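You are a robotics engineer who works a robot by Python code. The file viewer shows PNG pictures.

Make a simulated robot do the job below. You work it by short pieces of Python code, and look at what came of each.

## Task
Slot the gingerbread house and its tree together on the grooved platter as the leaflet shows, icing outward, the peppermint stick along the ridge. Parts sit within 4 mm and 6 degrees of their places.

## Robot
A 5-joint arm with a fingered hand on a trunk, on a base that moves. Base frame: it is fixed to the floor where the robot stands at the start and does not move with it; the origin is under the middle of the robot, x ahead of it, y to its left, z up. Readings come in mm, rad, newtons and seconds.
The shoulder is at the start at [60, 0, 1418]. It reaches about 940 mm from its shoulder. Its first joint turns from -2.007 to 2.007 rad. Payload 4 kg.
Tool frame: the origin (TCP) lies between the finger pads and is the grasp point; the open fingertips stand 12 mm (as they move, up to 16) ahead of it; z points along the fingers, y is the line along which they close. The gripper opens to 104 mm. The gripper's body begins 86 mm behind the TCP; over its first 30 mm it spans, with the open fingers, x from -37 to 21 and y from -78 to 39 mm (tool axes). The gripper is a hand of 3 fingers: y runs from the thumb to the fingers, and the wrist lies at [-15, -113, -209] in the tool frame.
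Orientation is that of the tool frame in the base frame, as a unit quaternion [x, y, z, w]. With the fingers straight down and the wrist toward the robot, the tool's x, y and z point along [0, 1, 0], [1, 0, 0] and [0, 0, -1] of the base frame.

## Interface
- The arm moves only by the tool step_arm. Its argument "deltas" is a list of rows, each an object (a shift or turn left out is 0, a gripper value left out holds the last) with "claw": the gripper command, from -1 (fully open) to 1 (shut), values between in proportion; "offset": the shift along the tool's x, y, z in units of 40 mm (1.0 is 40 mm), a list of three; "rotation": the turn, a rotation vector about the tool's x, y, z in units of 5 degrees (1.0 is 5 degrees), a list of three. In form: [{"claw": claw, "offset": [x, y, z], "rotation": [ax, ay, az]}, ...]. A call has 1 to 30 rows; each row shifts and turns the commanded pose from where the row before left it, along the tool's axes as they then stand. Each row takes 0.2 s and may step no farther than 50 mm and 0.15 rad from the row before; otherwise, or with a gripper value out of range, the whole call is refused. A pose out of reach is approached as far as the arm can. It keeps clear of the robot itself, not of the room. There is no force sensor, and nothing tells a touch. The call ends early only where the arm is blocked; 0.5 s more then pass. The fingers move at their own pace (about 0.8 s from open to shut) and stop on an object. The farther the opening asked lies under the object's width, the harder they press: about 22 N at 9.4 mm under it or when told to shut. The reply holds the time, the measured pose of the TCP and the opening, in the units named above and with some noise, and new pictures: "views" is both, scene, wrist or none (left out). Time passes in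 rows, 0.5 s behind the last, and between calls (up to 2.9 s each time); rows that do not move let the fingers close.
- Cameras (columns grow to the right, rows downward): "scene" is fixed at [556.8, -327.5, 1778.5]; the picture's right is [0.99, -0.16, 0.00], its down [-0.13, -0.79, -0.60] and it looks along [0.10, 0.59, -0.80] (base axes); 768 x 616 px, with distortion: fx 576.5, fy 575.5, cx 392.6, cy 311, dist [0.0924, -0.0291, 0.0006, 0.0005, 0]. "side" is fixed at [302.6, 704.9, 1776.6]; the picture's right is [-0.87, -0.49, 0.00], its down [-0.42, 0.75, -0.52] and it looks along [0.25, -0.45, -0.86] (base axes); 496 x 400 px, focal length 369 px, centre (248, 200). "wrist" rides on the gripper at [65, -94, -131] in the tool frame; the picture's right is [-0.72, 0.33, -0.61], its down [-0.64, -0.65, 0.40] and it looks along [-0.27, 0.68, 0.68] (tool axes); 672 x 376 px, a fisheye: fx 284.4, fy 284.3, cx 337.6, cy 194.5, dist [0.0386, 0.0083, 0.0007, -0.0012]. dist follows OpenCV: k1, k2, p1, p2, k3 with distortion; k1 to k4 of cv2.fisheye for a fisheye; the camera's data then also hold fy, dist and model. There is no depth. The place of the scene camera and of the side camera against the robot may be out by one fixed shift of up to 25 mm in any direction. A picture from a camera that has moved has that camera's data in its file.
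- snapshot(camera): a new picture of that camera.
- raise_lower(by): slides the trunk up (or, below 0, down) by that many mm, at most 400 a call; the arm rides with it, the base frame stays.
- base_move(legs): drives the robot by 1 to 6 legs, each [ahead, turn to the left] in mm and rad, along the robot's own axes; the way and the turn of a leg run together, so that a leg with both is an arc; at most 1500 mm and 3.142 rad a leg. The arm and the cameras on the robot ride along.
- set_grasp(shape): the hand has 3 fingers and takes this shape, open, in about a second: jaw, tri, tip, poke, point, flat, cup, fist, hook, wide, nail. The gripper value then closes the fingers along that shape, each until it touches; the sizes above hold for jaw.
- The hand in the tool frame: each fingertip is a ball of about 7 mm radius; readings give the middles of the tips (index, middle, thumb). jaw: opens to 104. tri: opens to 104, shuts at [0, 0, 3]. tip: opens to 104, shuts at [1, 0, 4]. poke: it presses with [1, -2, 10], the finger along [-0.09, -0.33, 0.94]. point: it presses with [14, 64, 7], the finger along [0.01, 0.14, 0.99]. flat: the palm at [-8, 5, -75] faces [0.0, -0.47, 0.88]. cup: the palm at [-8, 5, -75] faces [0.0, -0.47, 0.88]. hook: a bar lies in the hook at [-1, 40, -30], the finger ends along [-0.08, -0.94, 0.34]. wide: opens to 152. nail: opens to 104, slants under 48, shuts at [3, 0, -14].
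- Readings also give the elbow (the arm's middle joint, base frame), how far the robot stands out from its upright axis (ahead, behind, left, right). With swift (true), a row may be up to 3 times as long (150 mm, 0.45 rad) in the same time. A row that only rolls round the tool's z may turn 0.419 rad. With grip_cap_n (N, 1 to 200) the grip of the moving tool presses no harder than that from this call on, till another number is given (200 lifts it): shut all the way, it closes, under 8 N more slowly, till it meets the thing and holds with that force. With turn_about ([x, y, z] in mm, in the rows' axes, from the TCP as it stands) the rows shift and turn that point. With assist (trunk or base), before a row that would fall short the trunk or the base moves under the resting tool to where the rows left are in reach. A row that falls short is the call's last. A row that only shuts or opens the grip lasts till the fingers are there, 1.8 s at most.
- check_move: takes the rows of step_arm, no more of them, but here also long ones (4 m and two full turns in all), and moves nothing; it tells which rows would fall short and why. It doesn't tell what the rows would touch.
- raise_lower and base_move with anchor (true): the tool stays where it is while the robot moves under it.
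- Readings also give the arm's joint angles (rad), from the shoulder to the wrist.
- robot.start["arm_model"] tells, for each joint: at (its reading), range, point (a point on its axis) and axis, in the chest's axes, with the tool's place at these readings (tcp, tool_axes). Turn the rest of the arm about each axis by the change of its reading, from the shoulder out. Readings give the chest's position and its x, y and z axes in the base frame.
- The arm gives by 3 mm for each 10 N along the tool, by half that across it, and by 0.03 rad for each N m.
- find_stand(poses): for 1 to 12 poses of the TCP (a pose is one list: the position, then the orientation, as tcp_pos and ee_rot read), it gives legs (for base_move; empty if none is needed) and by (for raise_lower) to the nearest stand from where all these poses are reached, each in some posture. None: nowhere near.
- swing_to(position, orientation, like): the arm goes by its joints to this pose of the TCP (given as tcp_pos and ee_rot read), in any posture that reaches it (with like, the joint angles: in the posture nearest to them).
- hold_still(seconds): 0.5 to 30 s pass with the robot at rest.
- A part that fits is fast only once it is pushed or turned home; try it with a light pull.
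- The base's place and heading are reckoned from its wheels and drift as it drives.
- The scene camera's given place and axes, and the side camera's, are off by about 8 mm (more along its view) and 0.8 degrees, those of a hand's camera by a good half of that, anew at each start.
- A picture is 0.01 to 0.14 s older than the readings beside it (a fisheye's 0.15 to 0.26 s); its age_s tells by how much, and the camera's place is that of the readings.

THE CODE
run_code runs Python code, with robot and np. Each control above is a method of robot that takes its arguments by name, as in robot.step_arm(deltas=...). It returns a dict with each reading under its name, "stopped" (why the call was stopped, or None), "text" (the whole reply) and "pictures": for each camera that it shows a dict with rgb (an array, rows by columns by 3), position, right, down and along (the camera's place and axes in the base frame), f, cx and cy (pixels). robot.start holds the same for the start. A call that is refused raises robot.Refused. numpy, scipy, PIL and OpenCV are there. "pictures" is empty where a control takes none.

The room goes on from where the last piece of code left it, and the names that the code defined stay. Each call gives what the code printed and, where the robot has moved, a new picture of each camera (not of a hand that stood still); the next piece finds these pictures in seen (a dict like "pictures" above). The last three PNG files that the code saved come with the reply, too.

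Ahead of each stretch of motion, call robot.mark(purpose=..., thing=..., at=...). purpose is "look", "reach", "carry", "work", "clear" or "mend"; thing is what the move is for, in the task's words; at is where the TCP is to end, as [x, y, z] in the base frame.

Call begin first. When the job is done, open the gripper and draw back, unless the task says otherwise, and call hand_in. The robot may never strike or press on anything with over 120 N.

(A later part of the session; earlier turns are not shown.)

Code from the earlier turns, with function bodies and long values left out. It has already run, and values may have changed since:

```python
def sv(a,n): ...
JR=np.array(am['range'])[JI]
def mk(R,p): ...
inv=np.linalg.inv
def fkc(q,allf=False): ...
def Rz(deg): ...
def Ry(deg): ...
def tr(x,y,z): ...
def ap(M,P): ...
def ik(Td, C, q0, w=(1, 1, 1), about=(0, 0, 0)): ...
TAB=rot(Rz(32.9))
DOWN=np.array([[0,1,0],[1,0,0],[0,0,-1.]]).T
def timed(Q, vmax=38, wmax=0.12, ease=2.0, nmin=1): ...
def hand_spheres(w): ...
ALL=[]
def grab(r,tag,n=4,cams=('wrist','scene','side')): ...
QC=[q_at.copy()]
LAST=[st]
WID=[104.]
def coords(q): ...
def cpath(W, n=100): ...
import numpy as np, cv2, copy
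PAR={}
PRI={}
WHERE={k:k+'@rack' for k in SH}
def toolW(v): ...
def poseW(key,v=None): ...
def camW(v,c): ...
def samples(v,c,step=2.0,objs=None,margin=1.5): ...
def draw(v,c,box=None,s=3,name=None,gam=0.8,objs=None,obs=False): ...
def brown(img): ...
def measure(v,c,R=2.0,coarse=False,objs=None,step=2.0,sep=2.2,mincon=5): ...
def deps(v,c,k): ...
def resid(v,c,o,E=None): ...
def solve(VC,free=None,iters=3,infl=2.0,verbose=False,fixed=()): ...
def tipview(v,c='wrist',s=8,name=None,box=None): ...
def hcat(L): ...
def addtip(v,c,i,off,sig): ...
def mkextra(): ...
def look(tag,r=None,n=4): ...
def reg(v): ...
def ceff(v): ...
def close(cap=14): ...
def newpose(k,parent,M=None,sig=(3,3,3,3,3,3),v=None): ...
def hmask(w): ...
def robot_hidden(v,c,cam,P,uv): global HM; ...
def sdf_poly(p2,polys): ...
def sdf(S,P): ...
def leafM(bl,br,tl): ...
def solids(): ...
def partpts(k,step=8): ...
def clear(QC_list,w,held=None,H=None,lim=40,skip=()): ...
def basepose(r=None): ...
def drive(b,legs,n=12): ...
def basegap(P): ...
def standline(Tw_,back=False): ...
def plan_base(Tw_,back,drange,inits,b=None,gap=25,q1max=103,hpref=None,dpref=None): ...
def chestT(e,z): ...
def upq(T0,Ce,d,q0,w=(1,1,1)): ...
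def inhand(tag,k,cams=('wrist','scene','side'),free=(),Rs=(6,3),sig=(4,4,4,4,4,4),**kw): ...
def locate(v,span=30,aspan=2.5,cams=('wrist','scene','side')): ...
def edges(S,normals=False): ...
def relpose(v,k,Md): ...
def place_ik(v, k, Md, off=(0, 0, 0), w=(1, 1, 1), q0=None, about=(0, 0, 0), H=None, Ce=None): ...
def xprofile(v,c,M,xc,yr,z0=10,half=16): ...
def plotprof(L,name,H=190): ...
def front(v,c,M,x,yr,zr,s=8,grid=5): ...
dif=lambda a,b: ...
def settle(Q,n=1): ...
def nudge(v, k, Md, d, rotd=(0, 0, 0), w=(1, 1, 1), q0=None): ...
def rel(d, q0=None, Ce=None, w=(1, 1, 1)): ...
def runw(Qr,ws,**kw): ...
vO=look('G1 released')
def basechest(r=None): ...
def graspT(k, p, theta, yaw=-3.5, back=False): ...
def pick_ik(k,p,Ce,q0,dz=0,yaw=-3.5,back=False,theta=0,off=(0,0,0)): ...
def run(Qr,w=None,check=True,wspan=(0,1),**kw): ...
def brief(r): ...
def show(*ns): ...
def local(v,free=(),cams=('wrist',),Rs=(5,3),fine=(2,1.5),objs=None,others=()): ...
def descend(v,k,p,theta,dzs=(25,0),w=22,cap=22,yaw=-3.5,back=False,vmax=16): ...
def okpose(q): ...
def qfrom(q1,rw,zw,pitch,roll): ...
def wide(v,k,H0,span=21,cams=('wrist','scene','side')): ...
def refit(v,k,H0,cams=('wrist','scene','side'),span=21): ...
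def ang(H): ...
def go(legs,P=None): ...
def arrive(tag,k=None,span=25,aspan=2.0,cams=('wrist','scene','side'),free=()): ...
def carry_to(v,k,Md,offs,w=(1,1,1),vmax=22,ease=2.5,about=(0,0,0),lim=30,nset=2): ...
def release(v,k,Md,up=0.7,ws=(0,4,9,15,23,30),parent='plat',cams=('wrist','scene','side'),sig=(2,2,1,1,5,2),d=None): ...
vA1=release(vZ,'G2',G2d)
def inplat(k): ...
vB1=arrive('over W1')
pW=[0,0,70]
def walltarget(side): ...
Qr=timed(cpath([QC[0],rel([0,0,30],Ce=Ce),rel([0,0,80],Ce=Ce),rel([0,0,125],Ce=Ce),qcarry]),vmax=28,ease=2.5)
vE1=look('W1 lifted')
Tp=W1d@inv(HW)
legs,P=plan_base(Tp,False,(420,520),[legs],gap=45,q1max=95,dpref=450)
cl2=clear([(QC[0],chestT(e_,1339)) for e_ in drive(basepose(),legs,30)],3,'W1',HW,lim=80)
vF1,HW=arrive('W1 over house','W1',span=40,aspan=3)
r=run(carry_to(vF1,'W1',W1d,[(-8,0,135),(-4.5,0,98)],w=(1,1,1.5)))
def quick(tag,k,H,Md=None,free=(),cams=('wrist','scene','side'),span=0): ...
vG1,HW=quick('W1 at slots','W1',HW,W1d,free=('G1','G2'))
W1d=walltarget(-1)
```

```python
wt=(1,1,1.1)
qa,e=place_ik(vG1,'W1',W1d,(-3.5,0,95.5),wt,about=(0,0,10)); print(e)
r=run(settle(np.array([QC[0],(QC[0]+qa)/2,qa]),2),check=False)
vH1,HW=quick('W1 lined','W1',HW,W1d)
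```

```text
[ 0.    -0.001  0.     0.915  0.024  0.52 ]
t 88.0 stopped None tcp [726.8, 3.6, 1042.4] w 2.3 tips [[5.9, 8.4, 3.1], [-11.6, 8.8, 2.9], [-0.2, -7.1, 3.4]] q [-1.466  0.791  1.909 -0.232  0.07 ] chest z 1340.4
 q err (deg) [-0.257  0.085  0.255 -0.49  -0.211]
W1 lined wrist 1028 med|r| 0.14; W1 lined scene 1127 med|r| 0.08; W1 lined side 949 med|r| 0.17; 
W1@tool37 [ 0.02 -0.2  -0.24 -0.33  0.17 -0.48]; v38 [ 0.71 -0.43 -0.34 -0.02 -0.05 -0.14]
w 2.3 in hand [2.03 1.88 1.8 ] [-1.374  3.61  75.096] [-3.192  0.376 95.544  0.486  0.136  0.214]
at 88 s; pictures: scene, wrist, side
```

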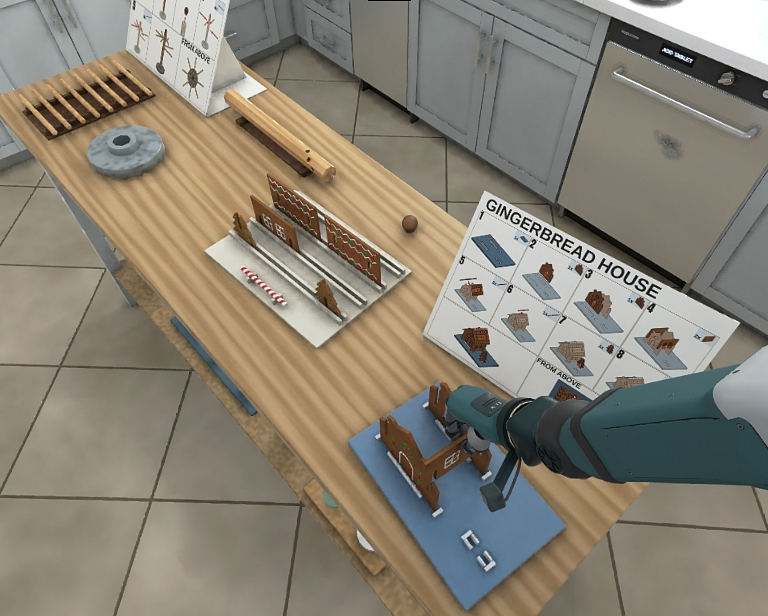

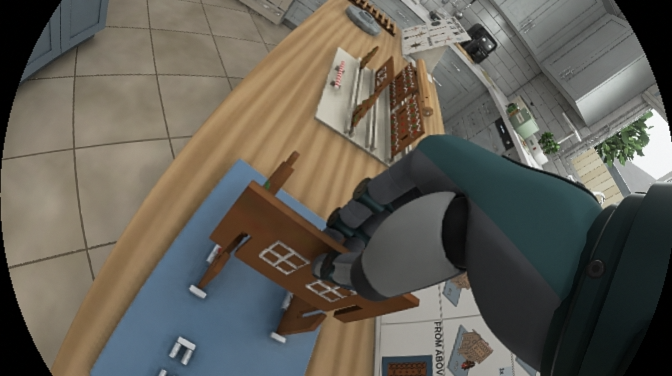

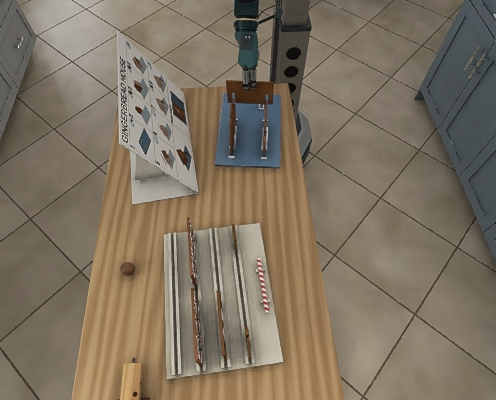

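```python
r=run(carry_to(vH1,'W1',W1d,[(-1.5,0,88),(-0.6,0,56)],w=wt,vmax=10,ease=1.5,about=(0,0,20),lim=10))
vI1,HW=quick('W1 astride','W1',HW,W1d,free=('G1','G2')); W1d=walltarget(-1); print(relpose(vI1,'W1',W1d))
draw(vI1,'wrist',(170,170,430,376),4,'a.png');
```

```text
resid [0.452 0.013 0.262] {'part-G1': (1.1, 2), 'part-G2': (0.8, 2)}
t 89.7 stopped None tcp [725.6, 6.4, 1001.9] w 2.0 tips [[5.9, 8.4, 3.1], [-11.6, 8.8, 2.9], [-0.2, -7.1, 3.4]] q [-1.466  0.897  1.857 -0.288  0.07 ] chest z 1340.4
 q err (deg) [-0.257  0.186 -0.246 -0.082 -0.152]
W1 astride wrist 1031 med|r| 0.15; W1 astride scene 1115 med|r| 0.08; W1 astride side 940 med|r| 0.17; 
G1@plat39 [ 0.01 -1.07  0.09  0.25  0.3  -0.13]; G2@plat40 [ 0.12  0.15 -0.17 -0.01 -1.17 -0.05]; W1@tool38 [-0.53  0.71  0.27  0.57  0.06  0.25]; v39 [ 1.15 -0.45  1.92 -0.14 -0.03 -0.16]
w 2.0 in hand [2.28 1.94 1.22] [-0.909  3.65  74.798] [ 0.394  1.072 56.025  0.998  0.151  0.493]
slots [[-51.19 -53.96  61.76]
 [ 48.83 -54.35  61.98]] span 100.02
[-0.345  0.271 56.025  0.999  0.145 -0.19 ]
at 90 s; pictures: scene, wrist, side, a.png
```

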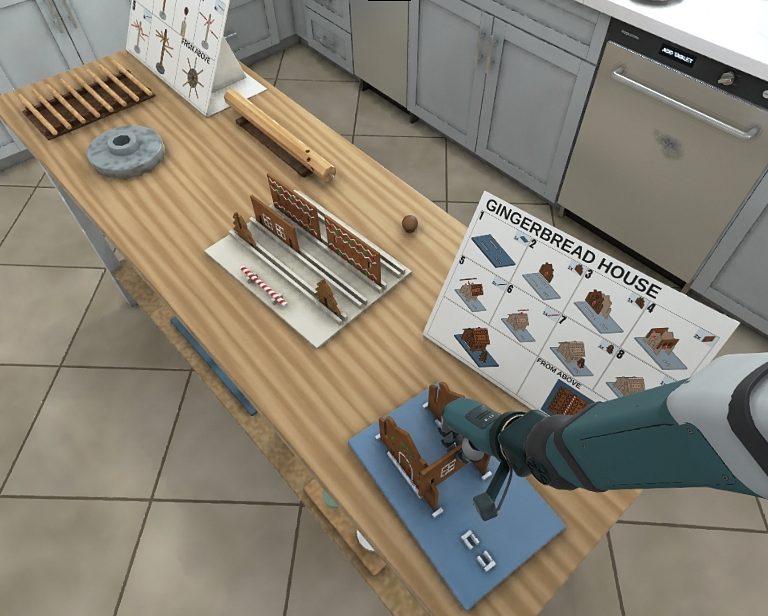

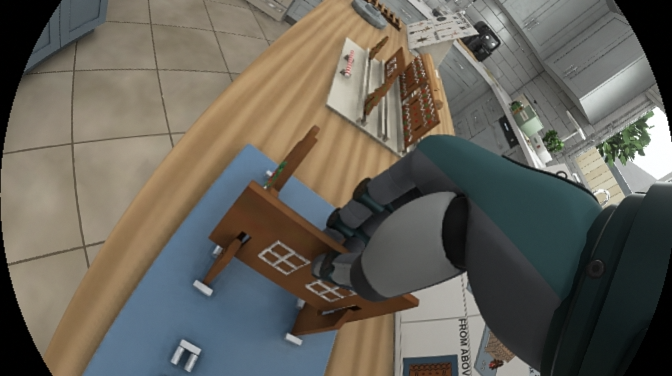

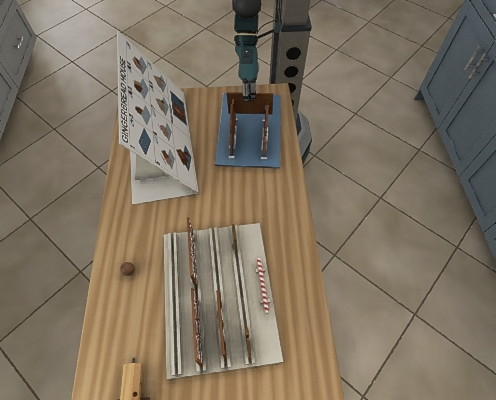

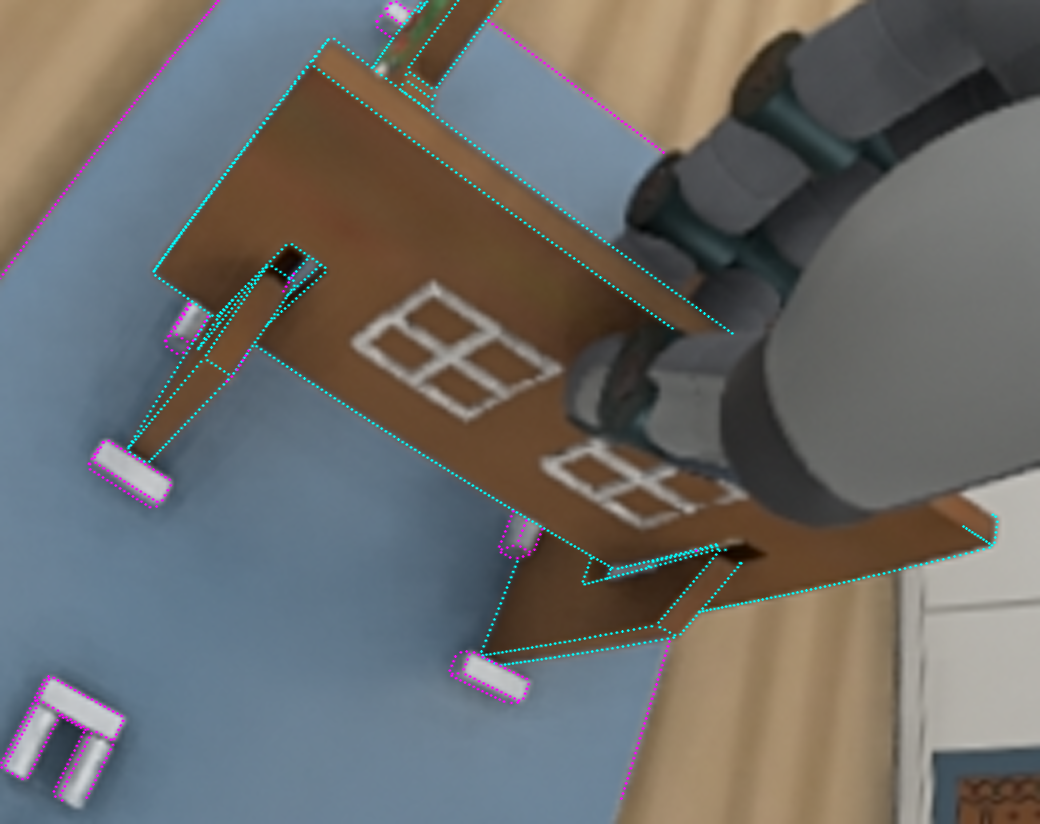

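```python
W1d=W1d@tr(0,-0.8,0)
r=run(carry_to(vI1,'W1',W1d,[(-0.3,0,50),(-0.2,0,18)],w=wt,vmax=10,ease=1.5,about=(0,0,35),lim=10))
vJ1,HW=quick('W1 deep','W1',HW,W1d,free=('G1','G2')); walltarget(-1);
```

```text
resid [0.597 0.011 0.352] {'part-G1': (0.8, 5), 'part-G2': (0.5, 2)}
t 91.4 stopped None tcp [725.1, 5.4, 964.5] w 2.0 tips [[5.9, 8.4, 3.1], [-11.6, 8.8, 2.9], [-0.2, -7.1, 3.4]] q [-1.466  0.995  1.819 -0.353  0.059] chest z 1340.4
 q err (deg) [-0.217  0.097  0.166 -0.557 -0.139]
W1 deep wrist 1087 med|r| 0.14; W1 deep scene 1127 med|r| 0.08; W1 deep side 944 med|r| 0.18; 
G1@plat42 [-0.15  0.86 -0.11 -0.23 -0.25  0.17]; G2@plat43 [-0.03 -0.94  0.02  0.15  1.09 -0.07]; W1@tool41 [-0.01 -0.2   0.16 -0.18 -0.07 -0.74]; v40 [ 0.04 -0.61  0.31 -0.07 -0.05 -0.1 ]
w 2.0 in hand [1.54 1.85 1.42] [-0.845  3.613 74.65 ] [-0.65   0.152 18.879  0.492 -0.309 -0.464]
slots [[-50.16 -55.06  61.64]
 [ 49.39 -55.46  61.66]] span 99.55
at 91 s; pictures: scene, wrist, side
```

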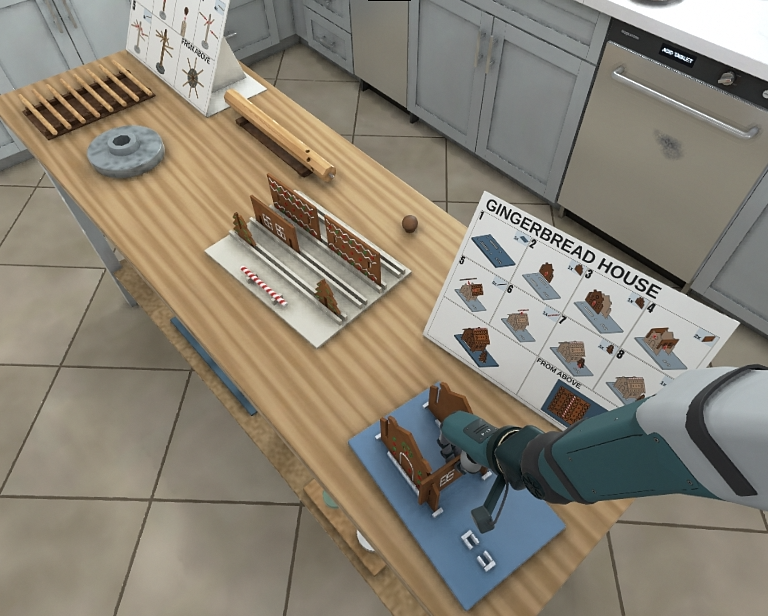

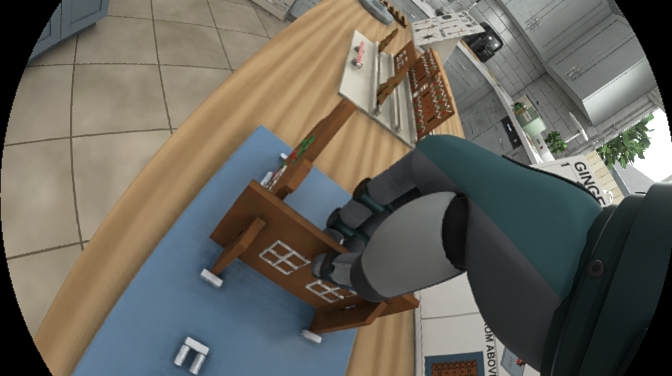

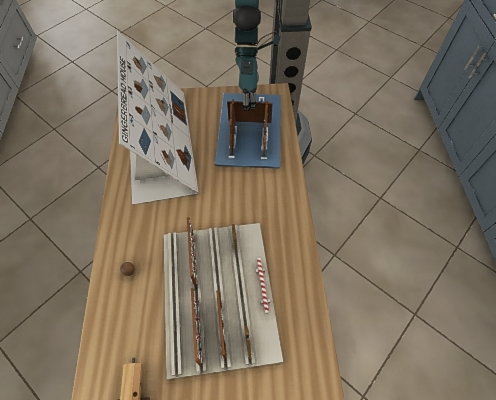

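```python
robot.mark(purpose='work',thing='gingerbread house: press the first side wall home',at=(W1d@inv(HW))[:3,3].tolist())
r=run(carry_to(vJ1,'W1',W1d,[(-0.1,0,-1.8)],w=wt,vmax=7,ease=1.5,about=(0,0,40),lim=0))
vK1,HW=quick('W1 seated','W1',HW,W1d,free=('G1','G2')); walltarget(-1);
draw(vK1,'wrist',(170,140,430,376),4,'a.png');
```

```text
resid [0.12  0.002 0.071] {'part-plat': (-0.1, 5)}
t 92.9 stopped None tcp [725.9, 4.9, 944.6] w 2.6 tips [[5.9, 8.4, 3.1], [-11.6, 8.8, 2.9], [0.8, -7.1, 2.9]] q [-1.466  1.047  1.784 -0.365  0.054] chest z 1340.4
 q err (deg) [-0.134 -0.111  0.282 -0.491  0.158]
W1 seated wrist 1150 med|r| 0.15; W1 seated scene 1126 med|r| 0.08; W1 seated side 938 med|r| 0.17; 
G1@plat45 [ 0.08  0.12 -0.01  0.01 -0.04  0.01]; G2@plat46 [-0.05 -0.29 -0.3  -0.1   0.05  0.02]; W1@tool44 [-0.35 -0.57  0.12 -0.45  0.3   0.03]; v41 [ 2.31 -0.74  1.68 -0.1  -0.02 -0.07]
w 2.6 in hand [1.56 2.15 1.87] [-0.882  3.594 74.553] [-1.662 -0.593 -0.806 -0.107  0.381 -0.23 ]
slots [[-50.14 -55.24  61.44]
 [ 49.37 -55.57  61.66]] span 99.51
at 93 s; pictures: scene, wrist, side, a.png
```

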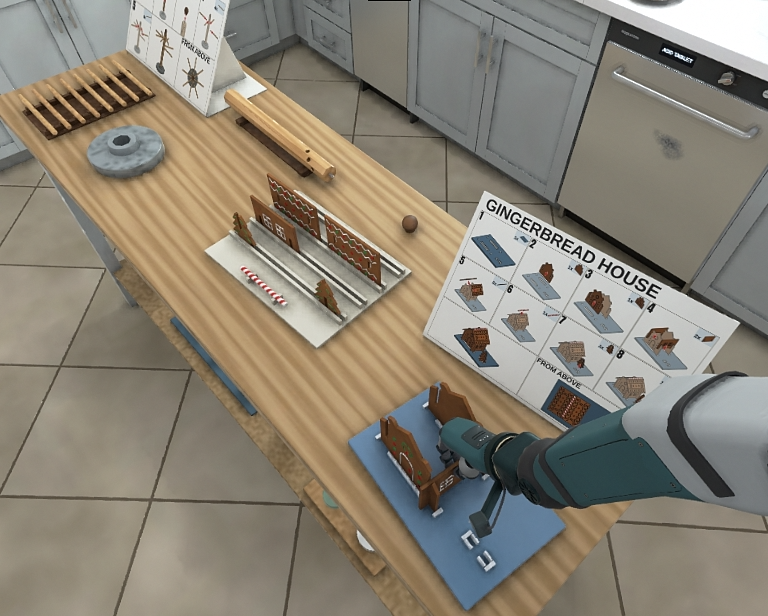

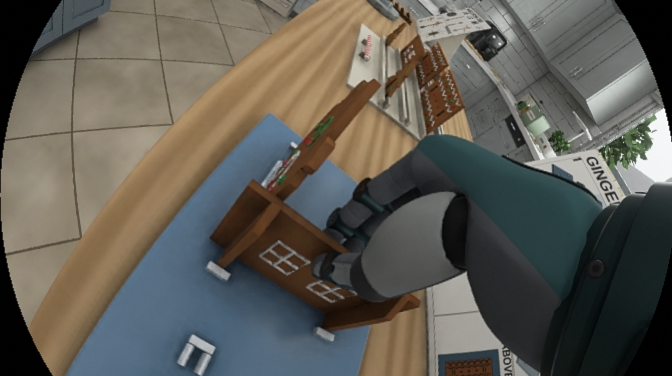

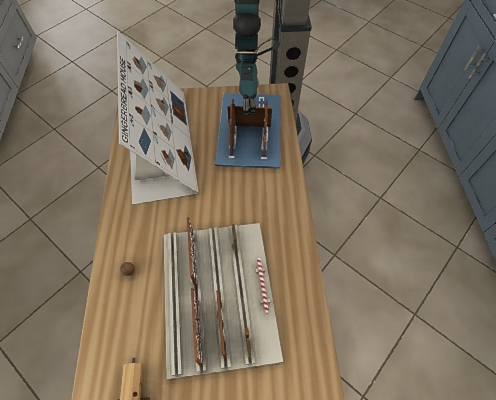

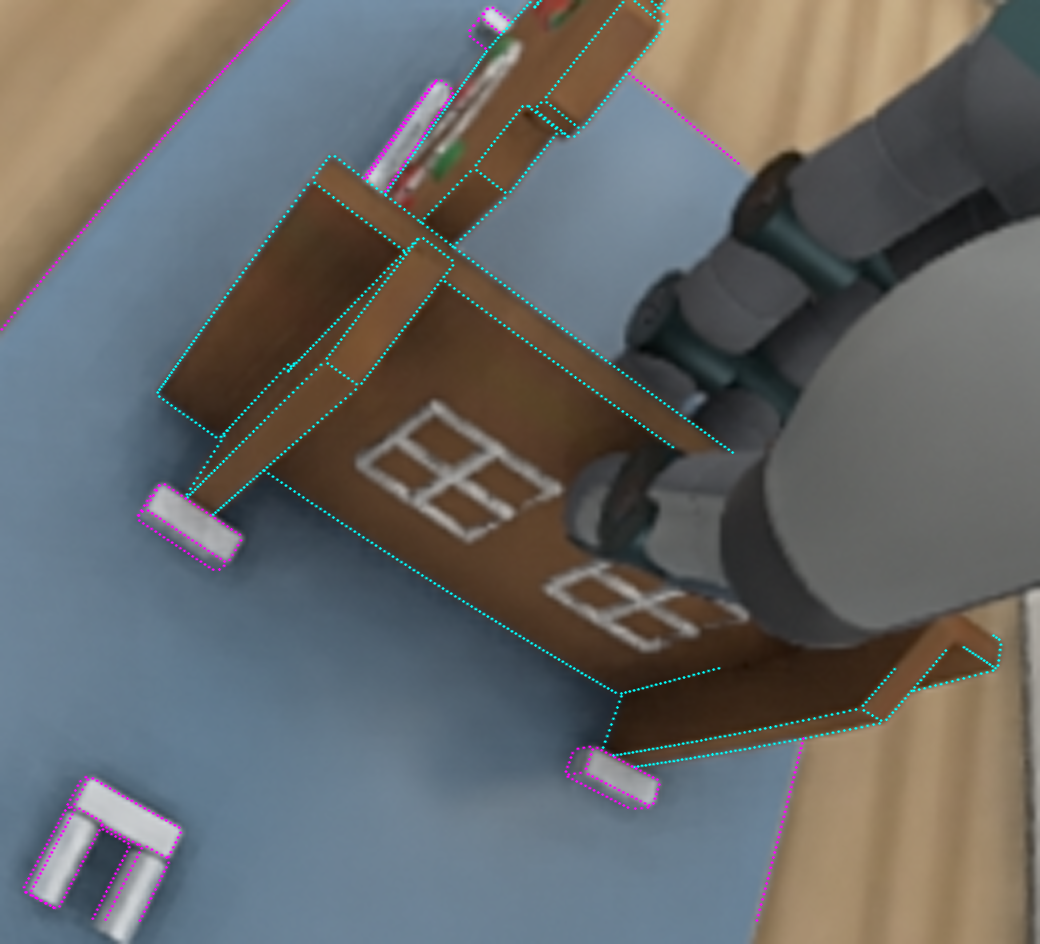

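```python
robot.mark(purpose='clear',thing='gingerbread house: first side wall',at=(toolW(vK1)[:3,3]+[0,0,130]).tolist())
vL1=release(vK1,'W1',W1d,ws=(0,5,11,18,24),sig=(1.5,1.5,1,1,2,1))
def handview(v,c,s,pad=45,idx=range(34)):
    cam=camW(v,c); ft=np.array(v['r']['fingertips']); S=hand_spheres(v['r']['grip_width'])[list(idx)]; Pw=ap(toolW(v),S[:,:3]); uv=cam.proj(Pw); h,w=v[c]['rgb'].shape[:2]
    box=(max(0,int(uv[:,0].min()-pad)),max(0,int(uv[:,1].min()-pad)),min(w,int(uv[:,0].max()+pad)),min(h,int(uv[:,1].max()+pad)))
    a=cv2.resize(np.asarray(v[c]['rgb'],np.float32)[box[1]:box[3],box[0]:box[2]],None,fx=s,fy=s,interpolation=cv2.INTER_CUBIC); a=(255*(np.clip(a,0,255)/255)**0.65).astype(np.uint8).copy()
    for P_,r_ in zip(Pw,S[:,3]):
        dd=P_-cam.pos; dd/=np.linalg.norm(dd); e1=np.cross(dd,[0.3,0.2,1]);e1/=np.linalg.norm(e1);e2=np.cross(dd,e1); t=np.linspace(0,2*np.pi,30)[:,None]
        for p in (cam.proj(P_+r_*(np.cos(t)*e1+np.sin(t)*e2))-box[:2]+.5)*s-.5: cv2.circle(a,(int(p[0]),int(p[1])),1,(255,255,0),-1)
    return a
ix=[0,3,5,8,11,14,16,19,22,25,27,30]
sv(hcat([handview(vA1,'side',9,14,ix),handview(vB1,'scene',7,20,ix),handview(vO,'scene',7,20,ix)]),'a.png')
```

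```text
t 94.8 stopped None tcp [725.8, 4.9, 944.2] w 22.9 tips [[6.0, 19.0, 4.2], [-11.5, 18.8, 3.4], [-0.3, -20.4, 3.3]] q [-1.466  1.049  1.784 -0.365  0.054] chest z 1340.4
W1 released wrist 1093 med|r| 0.15; W1 released scene 1128 med|r| 0.08; W1 released side 940 med|r| 0.17; 
W1@plat47 [ 0.05  0.09 -0.13  0.03 -0.21 -0.03]; v42 [ 2.14 -0.81  1.61 -0.09 -0.01 -0.06]
now [-1.61  -0.5   -0.935 -0.072  0.167 -0.255]
at 95 s; pictures: scene, wrist, side, a.png
```

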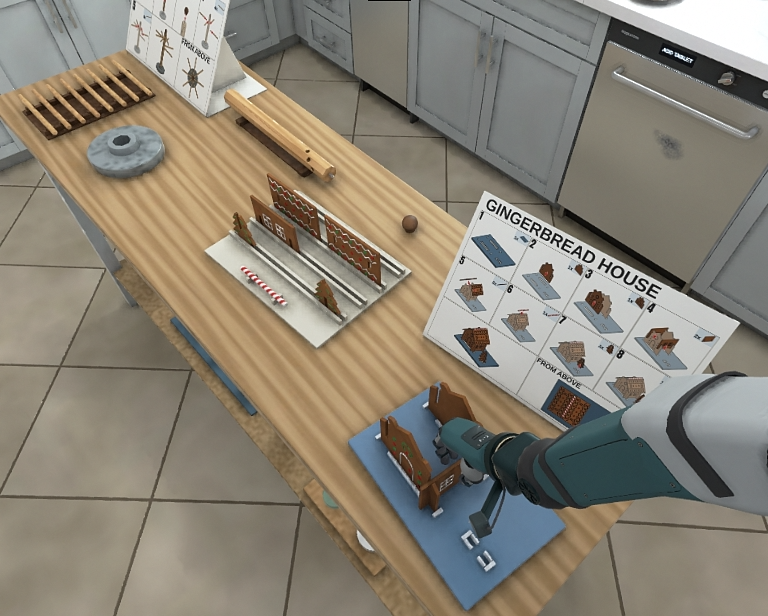

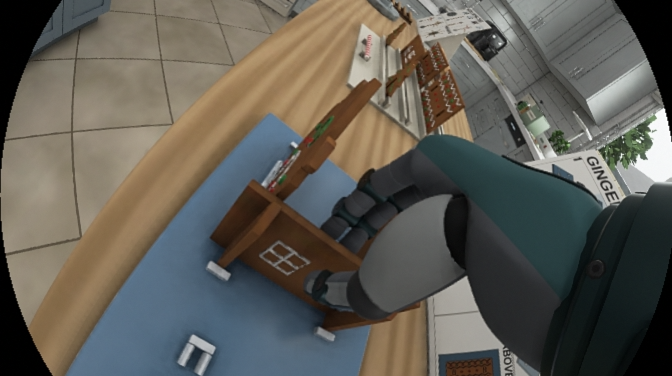

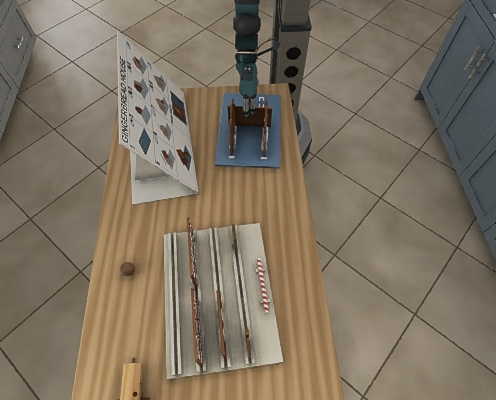

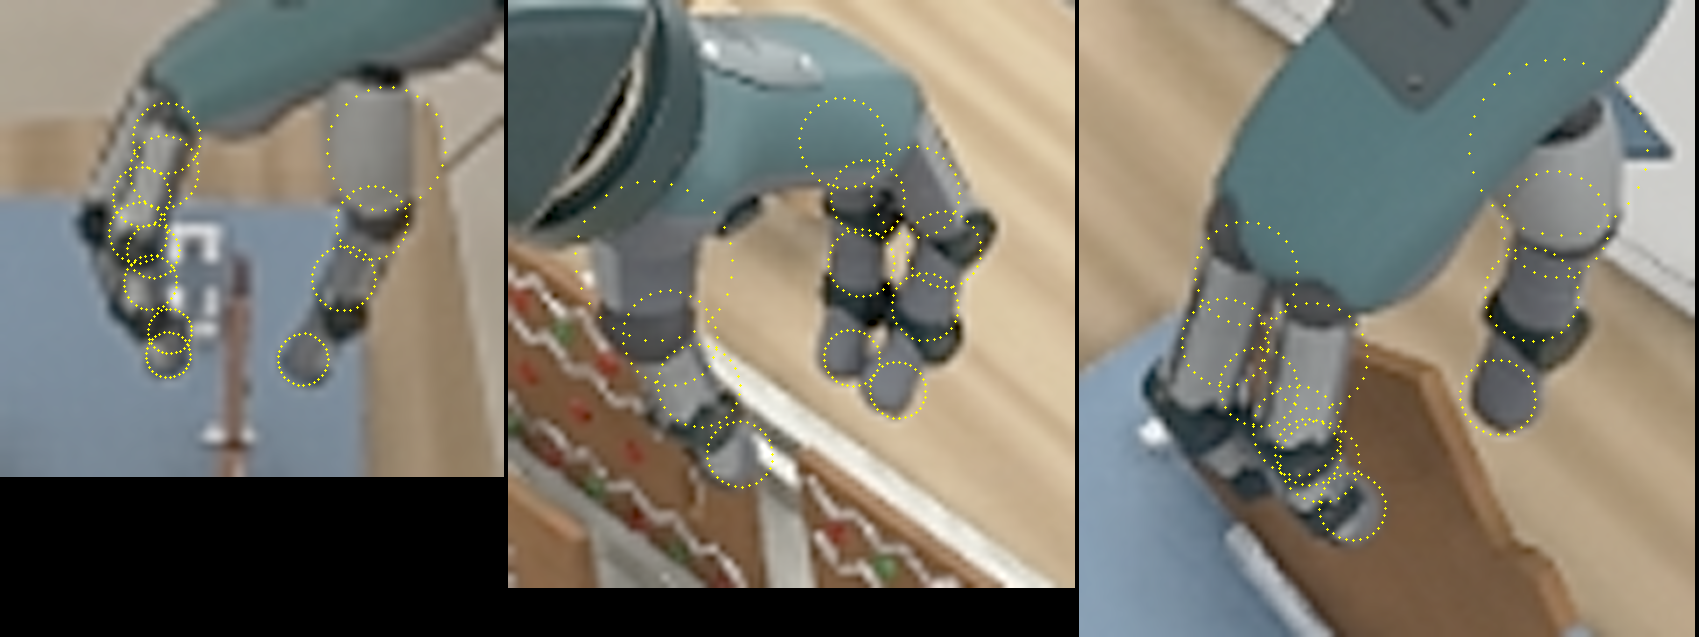

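```python
def hand_spheres(w):
    o=w/104.; S=[]
    for tip,dip,pip,mcp in (([6,7+52*o,4],[7,15+46*o,-11],[10,22+30*o,-35],[9,24,-78]),([-11,7+52*o,4],[-14,19+46*o,-13],[-18,37+34*o,-41],[-15,28,-78])):
        tip,dip,pip,mcp=map(np.array,(tip,dip,pip,mcp))
        S+=[np.r_[tip+(dip-tip)*t,7+t] for t in (0,.5,1)]+[np.r_[dip+(pip-dip)*t,8+t] for t in (.33,.66,1)]+[np.r_[pip+(mcp-pip)*t,9.5+t] for t in np.linspace(0.1,1,5)]
    tip=np.array([0,-8-52*o,3]); ip=np.array([0,-22-44*o,-12]); mp=np.array([0,-30-24*o,-45]); cm=np.array([0,-38,-105])
    S+=[np.r_[tip+(ip-tip)*t,7.5+1.5*t] for t in (0,.5,1)]+[np.r_[ip+(mp-ip)*t,9+2*t] for t in (.33,.66,1)]+[np.r_[mp+(cm-mp)*t,12+3*min(1,3*t)] for t in np.linspace(0.1,1,6)]
    wr=np.array([-15.1,-113.5,-209.3]); a=np.array([0,0.602,0.799])
    for x in (-10,10):
        for t in (120,140,160,180): S.append(np.r_[wr+a*t+[x+8,0,0],22])
    S+=[np.r_[wr+a*t,r] for t,r in ((0,55),(40,48),(80,48),(100,42))]+[np.r_[70,-100,-137,26]]
    return np.array(S)
PINCH=np.array([-1.2,0,3.6])
def graspT(k,p,theta,yaw=-1.5,back=False):
    R=(Rz(180) if back else np.eye(3))@Rz(yaw)@DOWN@Ry(theta); return mk(R,np.array(p,float)-R@PINCH)
def pick_ik(k,p,Ce,q0,dz=0,yaw=-1.5,back=False,theta=0,off=(0,0,0)):
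    Tw_=poseW(WHERE[k])@tr(off[0],off[1],off[2]+dz)@graspT(k,p,theta,yaw,back); return ik(Tw_,Ce,q0,w=(1,0.001,1),about=PINCH)
Tg=poseW(WHERE['W2'])@graspT('W2',pW,-8,back=True)
legs,P=plan_base(Tg,True,(600,668),[[[-640,-1.6],[-900,0.05],[0,0.55]]],gap=28,q1max=95)
Cp=chestT(P[-1],1340); qh,e=pick_ik('W2',pW,Cp,[-1,1,1.1,1.6,2.9],dz=165,back=True,theta=-8); print(qh,e)
qg,e=pick_ik('W2',pW,chestT(P[-1],1220),qh,back=True,theta=-8); print(qg,e,clear([(qg,chestT(P[-1],1220))],18,lim=25))
Ce=ceff(vL1); qt=qh.copy(); qt[0]=-1.2; W=[QC[0],rel([0,0,50],Ce=Ce),rel([0,0,115],Ce=Ce)]
c1=coords(W[-1]);c2=coords(qt);cm=c1*.7+c2*.3;cm[2]=c2[2]+5;cm[3:]=c1[3:]*.8+c2[3:]*.2
Qr=timed(cpath(W+[('c',cm),qt]),vmax=32,wmax=0.2,ease=2.5)
print(len(Qr),clear([(q,Ce) for q in Qr],24,lim=50),clear([(qt,chestT(e_,1340)) for e_ in drive(basepose(),legs,25)],24,lim=90))
```

```text
legs [[-542.083, -1.431], [-1019.285, -0.258], [14.395, 0.927]] end [101.9 370.2 -43.8] az -8.0 wrist dist 668 wrist z 1151 lat -0.0 gap 28.0
[-0.626  1.198  0.801  1.8    2.911] [-0.     0.    -0.     0.    -0.005  0.   ]
[-0.626  1.283  0.765  1.75   2.911] [ 0.    -0.     0.    -0.     0.007 -0.   ] {'hand-W2': (5.9, 0, 11), 'hand-R2': (9.2, 0, 26), 'hand-TA': (22.0, 0, 14)}
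26 {'hand-G1': (16.8, 0, 37), 'hand-G2': (26.3, 1, 6), 'hand-W1': (8.3, 1, 11)} {'hand-leaflet': (88.9, 7, 46), 'hand-G2': (75.7, 39, 0), 'hand-G1': (84.4, 39, 22)}
at 95 s; pictures: none, as the robot has not moved
```

```python
np.set_printoptions(precision=3,suppress=True,linewidth=160)
print(Qr); print(legs,P); print(Tg); print(qh, QC[0], WID); print(basepose()); print(WHERE); print(JR)
print(LAST[0]['text'])
```

```text
[[-1.464  1.047  1.78  -0.356  0.051]
 [-1.464  1.031  1.789 -0.348  0.051]
 [-1.464  0.982  1.815 -0.325  0.051]
 [-1.464  0.901  1.852 -0.282  0.051]
 [-1.464  0.823  1.881 -0.233  0.051]
 [-1.463  0.747  1.903 -0.177  0.053]
 [-1.436  0.687  1.892 -0.05   0.174]
 [-1.403  0.661  1.865  0.073  0.325]
 [-1.373  0.651  1.834  0.184  0.477]
 [-1.345  0.656  1.799  0.286  0.631]
 [-1.321  0.668  1.763  0.381  0.785]
 [-1.299  0.683  1.725  0.475  0.939]
 [-1.28   0.7    1.686  0.569  1.093]
 [-1.263  0.718  1.645  0.663  1.247]
 [-1.249  0.739  1.601  0.758  1.401]
 [-1.237  0.763  1.554  0.853  1.555]
 [-1.226  0.789  1.502  0.95   1.709]
 [-1.218  0.82   1.444  1.048  1.863]
 [-1.212  0.854  1.381  1.148  2.017]
 [-1.208  0.894  1.31   1.25   2.171]
 [-1.204  0.94   1.231  1.355  2.325]
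 [-1.202  0.994  1.141  1.464  2.479]
 [-1.201  1.055  1.038  1.576  2.633]
 [-1.2    1.128  0.916  1.696  2.787]
 [-1.2    1.18   0.831  1.773  2.88 ]
 [-1.2    1.198  0.801  1.8    2.911]]
[[ -542.083    -1.431]
 [-1019.285    -0.258]
 [   14.395     0.927]] [[ 479.373 -960.323   -0.186]
 [ 434.315 -957.487   -7.017]
 [ 389.915 -949.312  -13.848]
 [ 346.802 -935.913  -20.68 ]
 [ 305.589 -917.482  -27.511]
 [ 266.861 -894.279  -34.343]
 [ 231.168 -866.634  -41.174]
 [ 199.016 -834.939  -48.006]
 [ 170.863 -799.646  -54.837]
 [ 147.108 -761.254  -61.668]
 [ 128.089 -720.309  -68.5  ]
 [ 114.074 -677.392  -75.331]
 [ 105.264 -633.113  -82.163]
 [  94.587 -548.848  -83.394]
 [  85.722 -464.374  -84.625]
 [  78.673 -379.728  -85.856]
 [  73.445 -294.95   -87.086]
 [  70.039 -210.08   -88.317]
 [  68.457 -125.156  -89.548]
 [  68.699  -40.217  -90.779]
 [  70.767   44.696  -92.01 ]
 [  74.657  129.546  -93.241]
 [  80.37   214.293  -94.472]
 [  87.902  298.897  -95.703]
 [  97.249  383.32   -96.934]
 [  97.151  382.124  -92.509]
 [  97.144  380.925  -88.084]
 [  97.231  379.729  -83.659]
 [  97.409  378.543  -79.235]
 [  97.678  377.374  -74.81 ]
 [  98.037  376.23   -70.385]
 [  98.483  375.117  -65.96 ]
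 [  99.013  374.041  -61.536]
 [  99.625  373.01   -57.111]
 [ 100.315  372.029  -52.686]
 [ 101.078  371.104  -48.261]
 [ 101.91   370.24   -43.837]]
[[  0.575  -0.815  -0.079 448.842]
 [ -0.806  -0.58    0.115 582.365]
 [ -0.14   -0.002  -0.99  941.433]
 [  0.      0.      0.      1.   ]]
[-0.626  1.198  0.801  1.8    2.911] [-1.464  1.047  1.78  -0.356  0.051] [24]
[ 479.373 -960.323   -0.186]
{'G1': 'G1@plat45', 'G2': 'G2@plat46', 'W1': 'W1@plat47', 'W2': 'W2@rack', 'R1': 'R1@rack', 'R2': 'R2@rack', 'TA': 'TA@rack', 'TB': 'TB@rack', 'rack': 'rack', 'plat': 'plat'}
[[-1.955  1.955]
 [-0.314  2.705]
 [ 0.035  2.566]
 [-2.007  2.007]
 [-3.002  3.002]]
time: 94.8
tcp_pos: [725.8, 4.9, 944.2]
ee_rot: [-0.209, 0.978, 0.009, -0.02]
grip_width: 22.9
shape: jaw
fingertips: [[6.0, 19.0, 4.2], [-11.5, 18.8, 3.4], [-0.3, -20.4, 3.3]]
joint angles: [-1.466, 1.049, 0.0, 1.784, 0.0, -0.365, 0.054]
elbow: [857.2, -221.6, 1479.2]
joints allow a turn about the tool's z of: [0.0, 0.0]
trunk travel left (down, up): [-853.0, 137.0]
robot x, y, heading: [950.0, -534.0, 0.569]
stands out: [286.0, 286.0, 631.0, 326.0]
chest position: [949.8, -534.5, 1340.4]
chest axes: [[0.8425, 0.5388, 0.0], [-0.5388, 0.8425, -0.0003], [-0.0002, 0.0002, 1.0]]
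at 95 s; pictures: none, as the robot has not moved
```

```python
v=vL1
ims=[]
for c in ('scene','side'):
    a=np.asarray(v[c]['rgb'],np.float32); a=cv2.resize(a,None,fx=1.5 if c=='scene' else 2,fy=1.5 if c=='scene' else 2,interpolation=cv2.INTER_CUBIC); a=np.clip(a,0,255).astype(np.uint8).copy(); s=1.5 if c=='scene' else 2
    cam=camW(v,c)
    for X in (432,600,800,1000,1200):
        pts=np.array([[X,y,862] for y in range(-1000,1200,50)],float); uv=cam.proj(ap(TAB,pts))
        for p,pp in zip(uv,pts):
            if np.all(np.abs(p)<3000):
                cv2.circle(a,(int(p[0]*s),int(p[1]*s)),2,(255,0,0),-1)
                if pp[1]%500==0: cv2.putText(a,'%d,%d'%(X,pp[1]),(int(p[0]*s),int(p[1]*s)),0,0.4,(255,255,0),1)
    sv(a,'room_'+c)
T_,pts=fkc(qh,True); print(T_,pts)
```

```text
Traceback (most recent call last):
  File "code72", line 12, in <module>
    sv(a,'room_'+c)
    ~~^^^^^^^^^^^^^
  File "code4", line 23, in sv
    def sv(a,n): Image.fromarray(a).save(n)
                 ~~~~~~~~~~~~~~~~~~~~~~~^^^
ValueError: unknown file extension:
at 95 s; pictures: none, as the robot has not moved
```

```python
for c in ('scene','side'):
    a=np.asarray(v[c]['rgb'],np.float32); s=1.5 if c=='scene' else 2; a=cv2.resize(a,None,fx=s,fy=s,interpolation=cv2.INTER_CUBIC); a=np.clip(a,0,255).astype(np.uint8).copy()
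    cam=camW(v,c)
    for X in (432,600,800,1000,1200):
        pts=np.array([[X,y,862] for y in range(-1000,1200,50)],float); uv=cam.proj(ap(TAB,pts))
        for p,pp in zip(uv,pts):
            if np.all(np.abs(p)<3000):
                cv2.circle(a,(int(p[0]*s),int(p[1]*s)),2,(255,0,0),-1)
                if pp[1]%500==0: cv2.putText(a,'%d,%d'%(X,pp[1]),(int(p[0]*s),int(p[1]*s)),0,0.4,(255,255,0),1)
    sv(a,'room_'+c+'.png')
T_,pts=fkc(qh,True); print(T_,pts)
sv(np.asarray(v['wrist']['rgb']).astype(np.uint8),'w.png')
```

```text
[[   0.717   -0.69    -0.1    512.938]
 [  -0.683   -0.724    0.098  318.997]
 [  -0.14    -0.002   -0.99  -233.567]
 [   0.       0.       0.       1.   ]] [[ 60.     -0.1   -99.9  ]
 [ 59.994  -0.102   0.1  ]
 [327.147 193.022  88.974]
 [601.315 391.1   -24.092]
 [566.62  366.025 -79.495]]
at 95 s; pictures: room_scene.png, room_side.png, w.png
```

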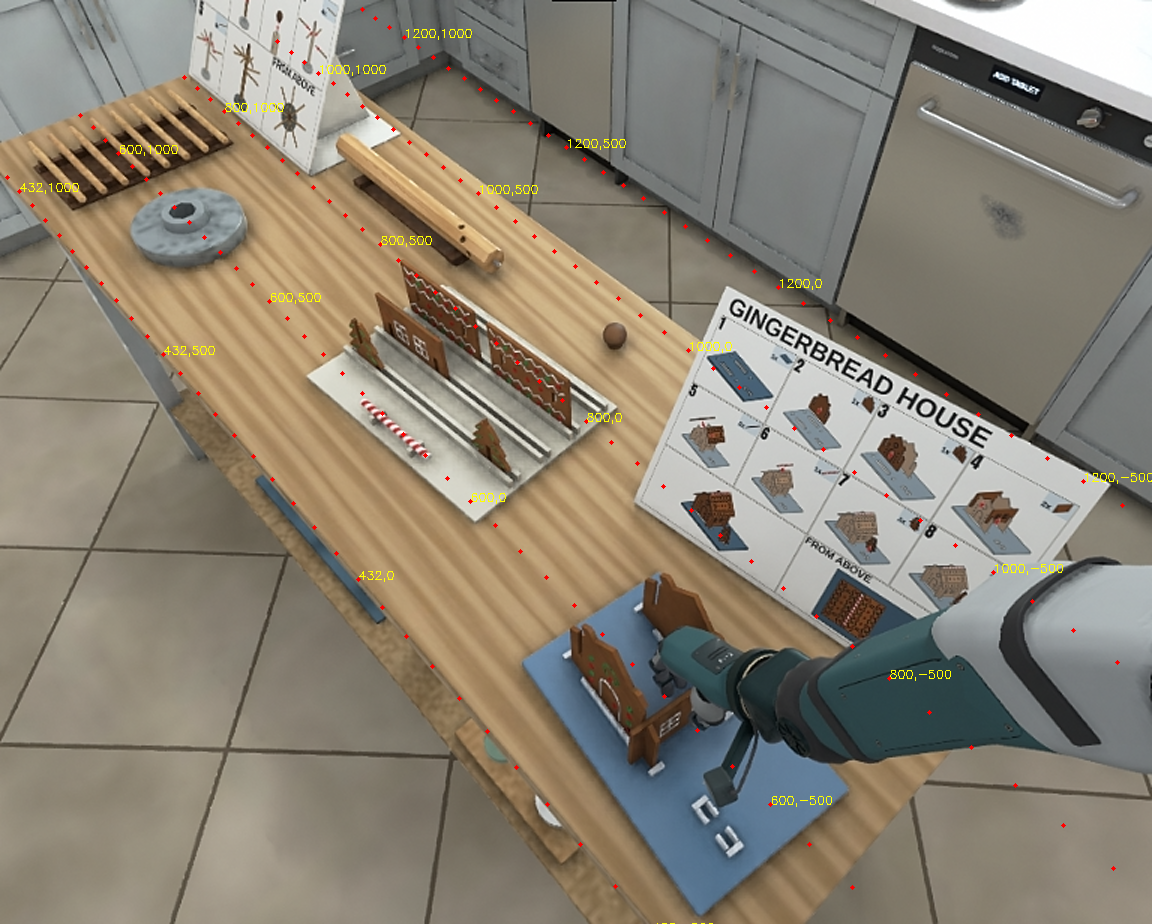

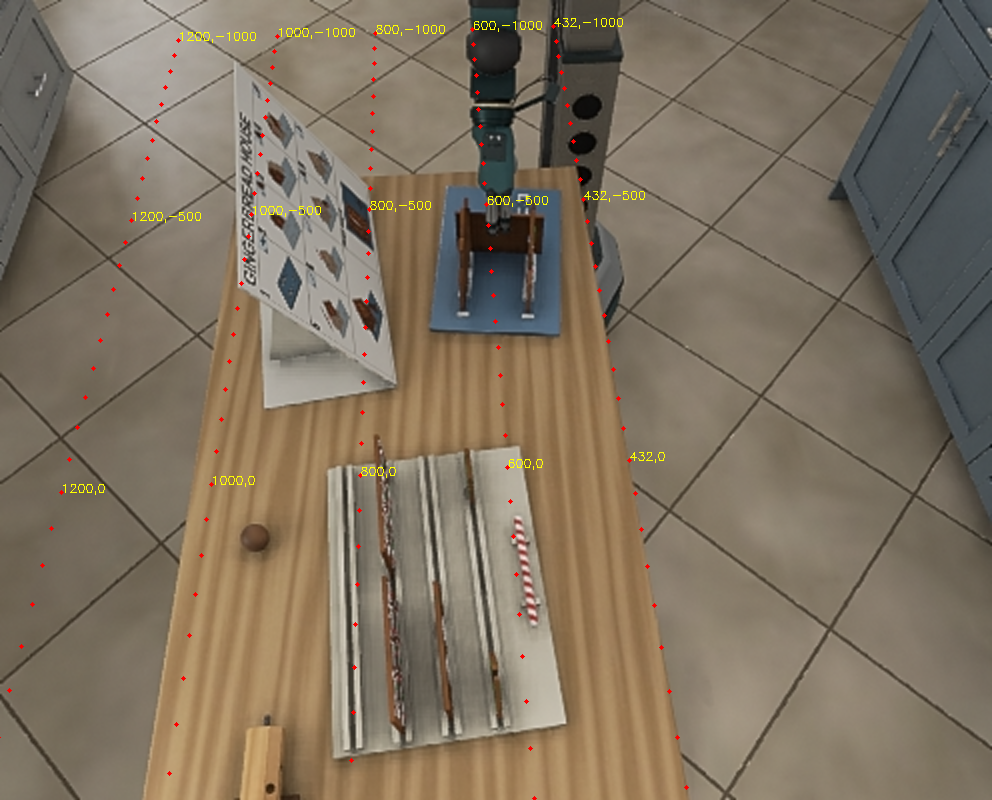

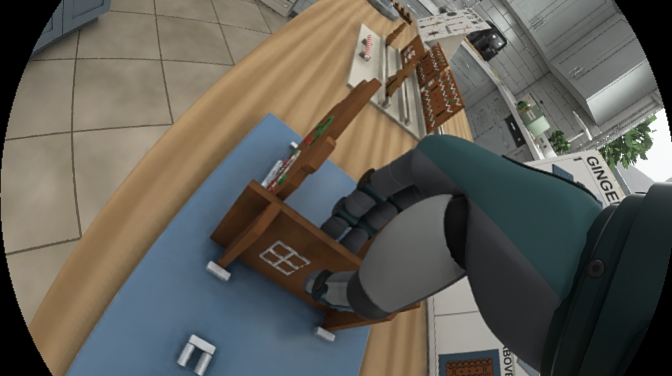

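```python
Ce=ceff(vL1); Cend=chestT(P[-1],1340.4)
print({k:np.round((inv(TAB)@M)[:3,3]) for k,(M,S) in solids().items()})
qh2,e=pick_ik('W2',[0,0,70],Cend,qh,dz=215,yaw=-1.5,back=True,theta=-8); print(qh2,e)
qu=rel([0,0,115],Ce=Ce)
c0=coords(qu); c1=coords(qh2); print(c0,c1)
cm=c0+(c1-c0)*0.4; cm[2]=c0[2]+(c1[2]-c0[2])*0.85
Q=cpath([QC[0],rel([0,0,60],Ce=Ce),qu,('c',cm),qh2])
Qr=timed(Q,vmax=45,wmax=0.2,ease=2); print(len(Qr)); print(Qr)
print(clear([(q,Ce) for q in Q[8:]],24,lim=80))
print(clear([(qh2,chestT(p,1340.4)) for p in P],18,lim=120))
print(np.round([(inv(TAB)@Ce@fkc(q))[:3,3] for q in Qr]))
```

```text
{'leaflet': array([ 806., -555.,  862.]), 'leaflet2': array([812., 740., 862.]), 'table': array([0., 0., 0.]), 'pole': array([0., 0., 0.]), 'disc': array([0., 0., 0.]), 'pegs': array([0., 0., 0.]), 'G1': array([ 643., -336.,  872.]), 'G2': array([ 544., -324.,  871.]), 'W1': array([ 587., -385.,  871.]), 'W2': array([693., 247., 868.]), 'R1': array([761.,  72., 868.]), 'R2': array([748., 251., 868.]), 'TA': array([635., 282., 868.]), 'TB': array([654.,  24., 868.]), 'rack': array([570., 148., 868.]), 'plat': array([ 594., -329.,  870.])}
[-0.626  1.123  0.801  1.874  2.911] [-0.     0.    -0.     0.    -0.008  0.   ]
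[ 105.025  575.969 -279.156    2.472    0.051] [ 512.882  318.905 -183.968    3.798    2.911]
26
[[-1.464  1.047  1.78  -0.356  0.051]
 [-1.464  1.018  1.796 -0.343  0.051]
 [-1.464  0.931  1.839 -0.299  0.051]
 [-1.464  0.819  1.883 -0.23   0.051]
 [-1.453  0.71   1.91  -0.134  0.085]
 [-1.406  0.651  1.917 -0.014  0.229]
 [-1.358  0.617  1.915  0.088  0.371]
 [-1.311  0.592  1.909  0.184  0.512]
 [-1.263  0.575  1.899  0.276  0.652]
 [-1.216  0.564  1.886  0.366  0.792]
 [-1.169  0.557  1.87   0.453  0.931]
 [-1.123  0.556  1.85   0.539  1.07 ]
 [-1.078  0.561  1.825  0.623  1.21 ]
 [-1.033  0.57   1.796  0.708  1.35 ]
 [-0.989  0.584  1.761  0.795  1.49 ]
 [-0.946  0.603  1.719  0.884  1.632]
 [-0.905  0.627  1.669  0.976  1.775]
 [-0.865  0.657  1.61   1.071  1.919]
 [-0.826  0.695  1.541  1.17   2.064]
 [-0.788  0.74   1.46   1.274  2.211]
 [-0.751  0.795  1.364  1.383  2.359]
 [-0.715  0.862  1.251  1.5    2.509]
 [-0.681  0.942  1.114  1.627  2.661]
 [-0.65   1.033  0.958  1.756  2.8  ]
 [-0.631  1.101  0.84   1.845  2.885]
 [-0.626  1.123  0.801  1.874  2.911]]
{'hand-G1': (27.1, 0, 16), 'hand-G2': (30.8, 0, 1), 'hand-W1': (32.7, 0, 11), 'hand-leaflet': (47.4, 79, 22)}
{'hand-leaflet': (99.1, 0, 22)}
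[[ 584. -385.  945.]
 [ 584. -385.  956.]
 [ 584. -385.  989.]
 [ 584. -385. 1033.]
 [ 588. -388. 1076.]
 [ 609. -401. 1096.]
 [ 629. -414. 1107.]
 [ 649. -426. 1116.]
 [ 669. -439. 1123.]
 [ 689. -452. 1129.]
 [ 709. -464. 1134.]
 [ 729. -477. 1138.]
 [ 749. -490. 1141.]
 [ 769. -502. 1143.]
 [ 789. -515. 1145.]
 [ 809. -528. 1147.]
 [ 829. -541. 1148.]
 [ 850. -554. 1150.]
 [ 870. -567. 1151.]
 [ 891. -580. 1152.]
 [ 912. -593. 1153.]
 [ 934. -607. 1153.]
 [ 955. -620. 1154.]
 [ 975. -633. 1154.]
 [ 987. -641. 1154.]
 [ 991. -643. 1154.]]
at 95 s; pictures: none, as the robot has not moved
```

```python
robot.mark(purpose='reach',thing='second side wall',at=Tg[:3,3].tolist())
r=run(settle(Qr),w=18,wspan=(0.3,0.6),swift=True)
print(r['stopped'])
if not r['stopped']:
    vM0=look('after flip')
    r=go(legs,P); print(r['stopped'])
```

```text
t 100.4 stopped None tcp [1208.4, 12.4, 1156.3] w 19.6 tips [[6.0, 16.1, 3.8], [-10.9, 16.0, 3.6], [-0.1, -15.7, 2.9]] q [-0.627  1.122  0.805  1.869  2.908] chest z 1340.4
 q err (deg) [-0.066 -0.081  0.228 -0.279 -0.15 ]
None
t 111.6 stopped None tcp [423.1, 595.6, 1154.6] w 19.6 tips [[6.0, 16.1, 3.8], [-10.9, 16.0, 3.6], [-0.1, -15.7, 2.9]] q [-0.628  1.121  0.806  1.868  2.906] chest z 1340.5
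{'cut short': 'leg 1'}
reckoned [ 52.648 373.078 -41.152] planned [101.91  370.24  -43.837]
None
at 112 s; pictures: scene, wrist, side
```

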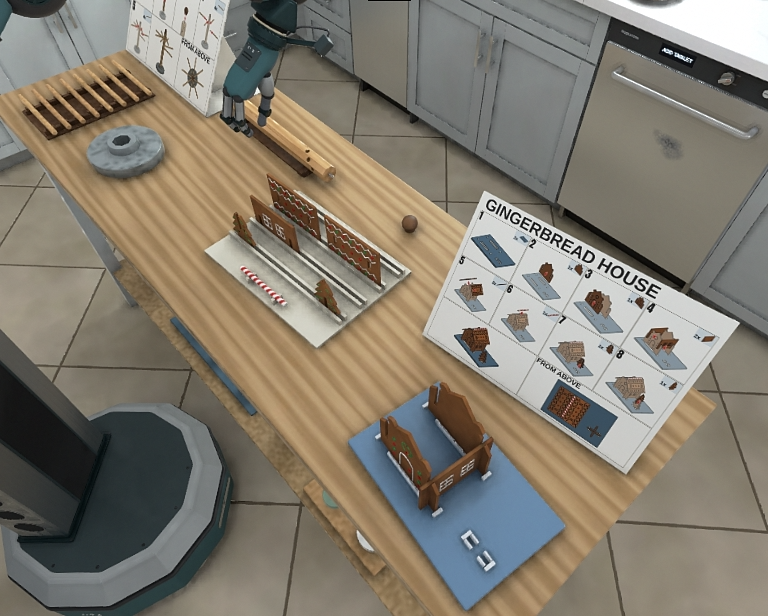

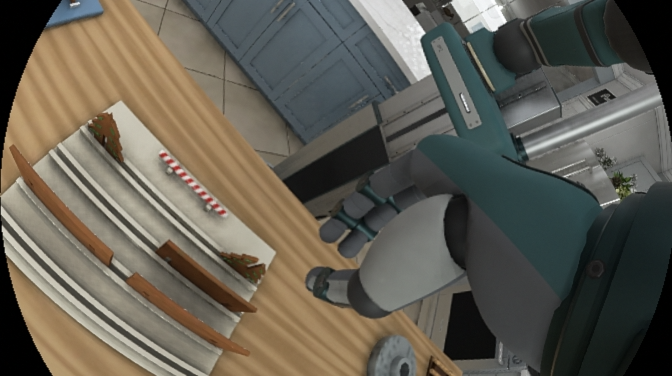

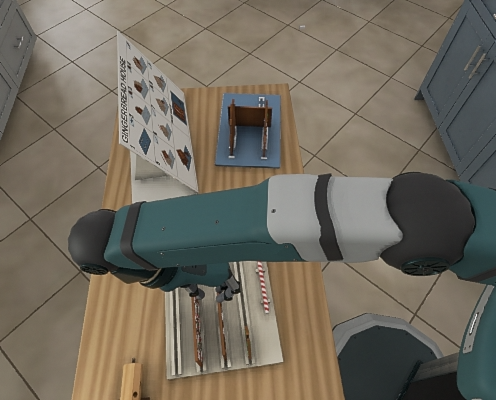

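```python
print(r['text'])
vM1=arrive('at W2',span=45,aspan=3)
draw(vM1,'wrist',(0,80,330,376),4,'w.png')
```

```text
time: 111.6
tcp_pos: [423.1, 595.6, 1154.6]
ee_rot: [0.898, -0.434, -0.062, -0.033]
grip_width: 19.6
shape: jaw
fingertips: [[6.0, 16.1, 3.8], [-10.9, 16.0, 3.6], [-0.1, -15.7, 2.9]]
joint angles: [-0.628, 1.121, 0.0, 0.806, 0.0, 1.868, 2.906]
elbow: [211.8, 492.1, 1453.8]
trunk travel left (down, up): [-853.0, 137.0]
robot x, y, heading: [-130.8, 355.9, -0.146]
stands out: [669.0, 286.0, 455.0, 326.0]
chest position: [-129.2, 352.2, 1340.5]
chest axes: [[0.9894, -0.1454, -0.0001], [0.1454, 0.9894, 0.0], [0.0001, 0.0, 1.0]]
cut short: leg 1
located [29.   4.5] -0.5
at W2 wrist 1692 med|r| 0.10; at W2 scene 1278 med|r| 0.12; at W2 side 549 med|r| 0.18; 
stand5 [21.76  6.75 -1.69]; v44 [ 0.2  -0.02  1.28 -0.15  0.02  0.02]
base [105.435 363.715 -42.952]
at 112 s; pictures: w.png
```

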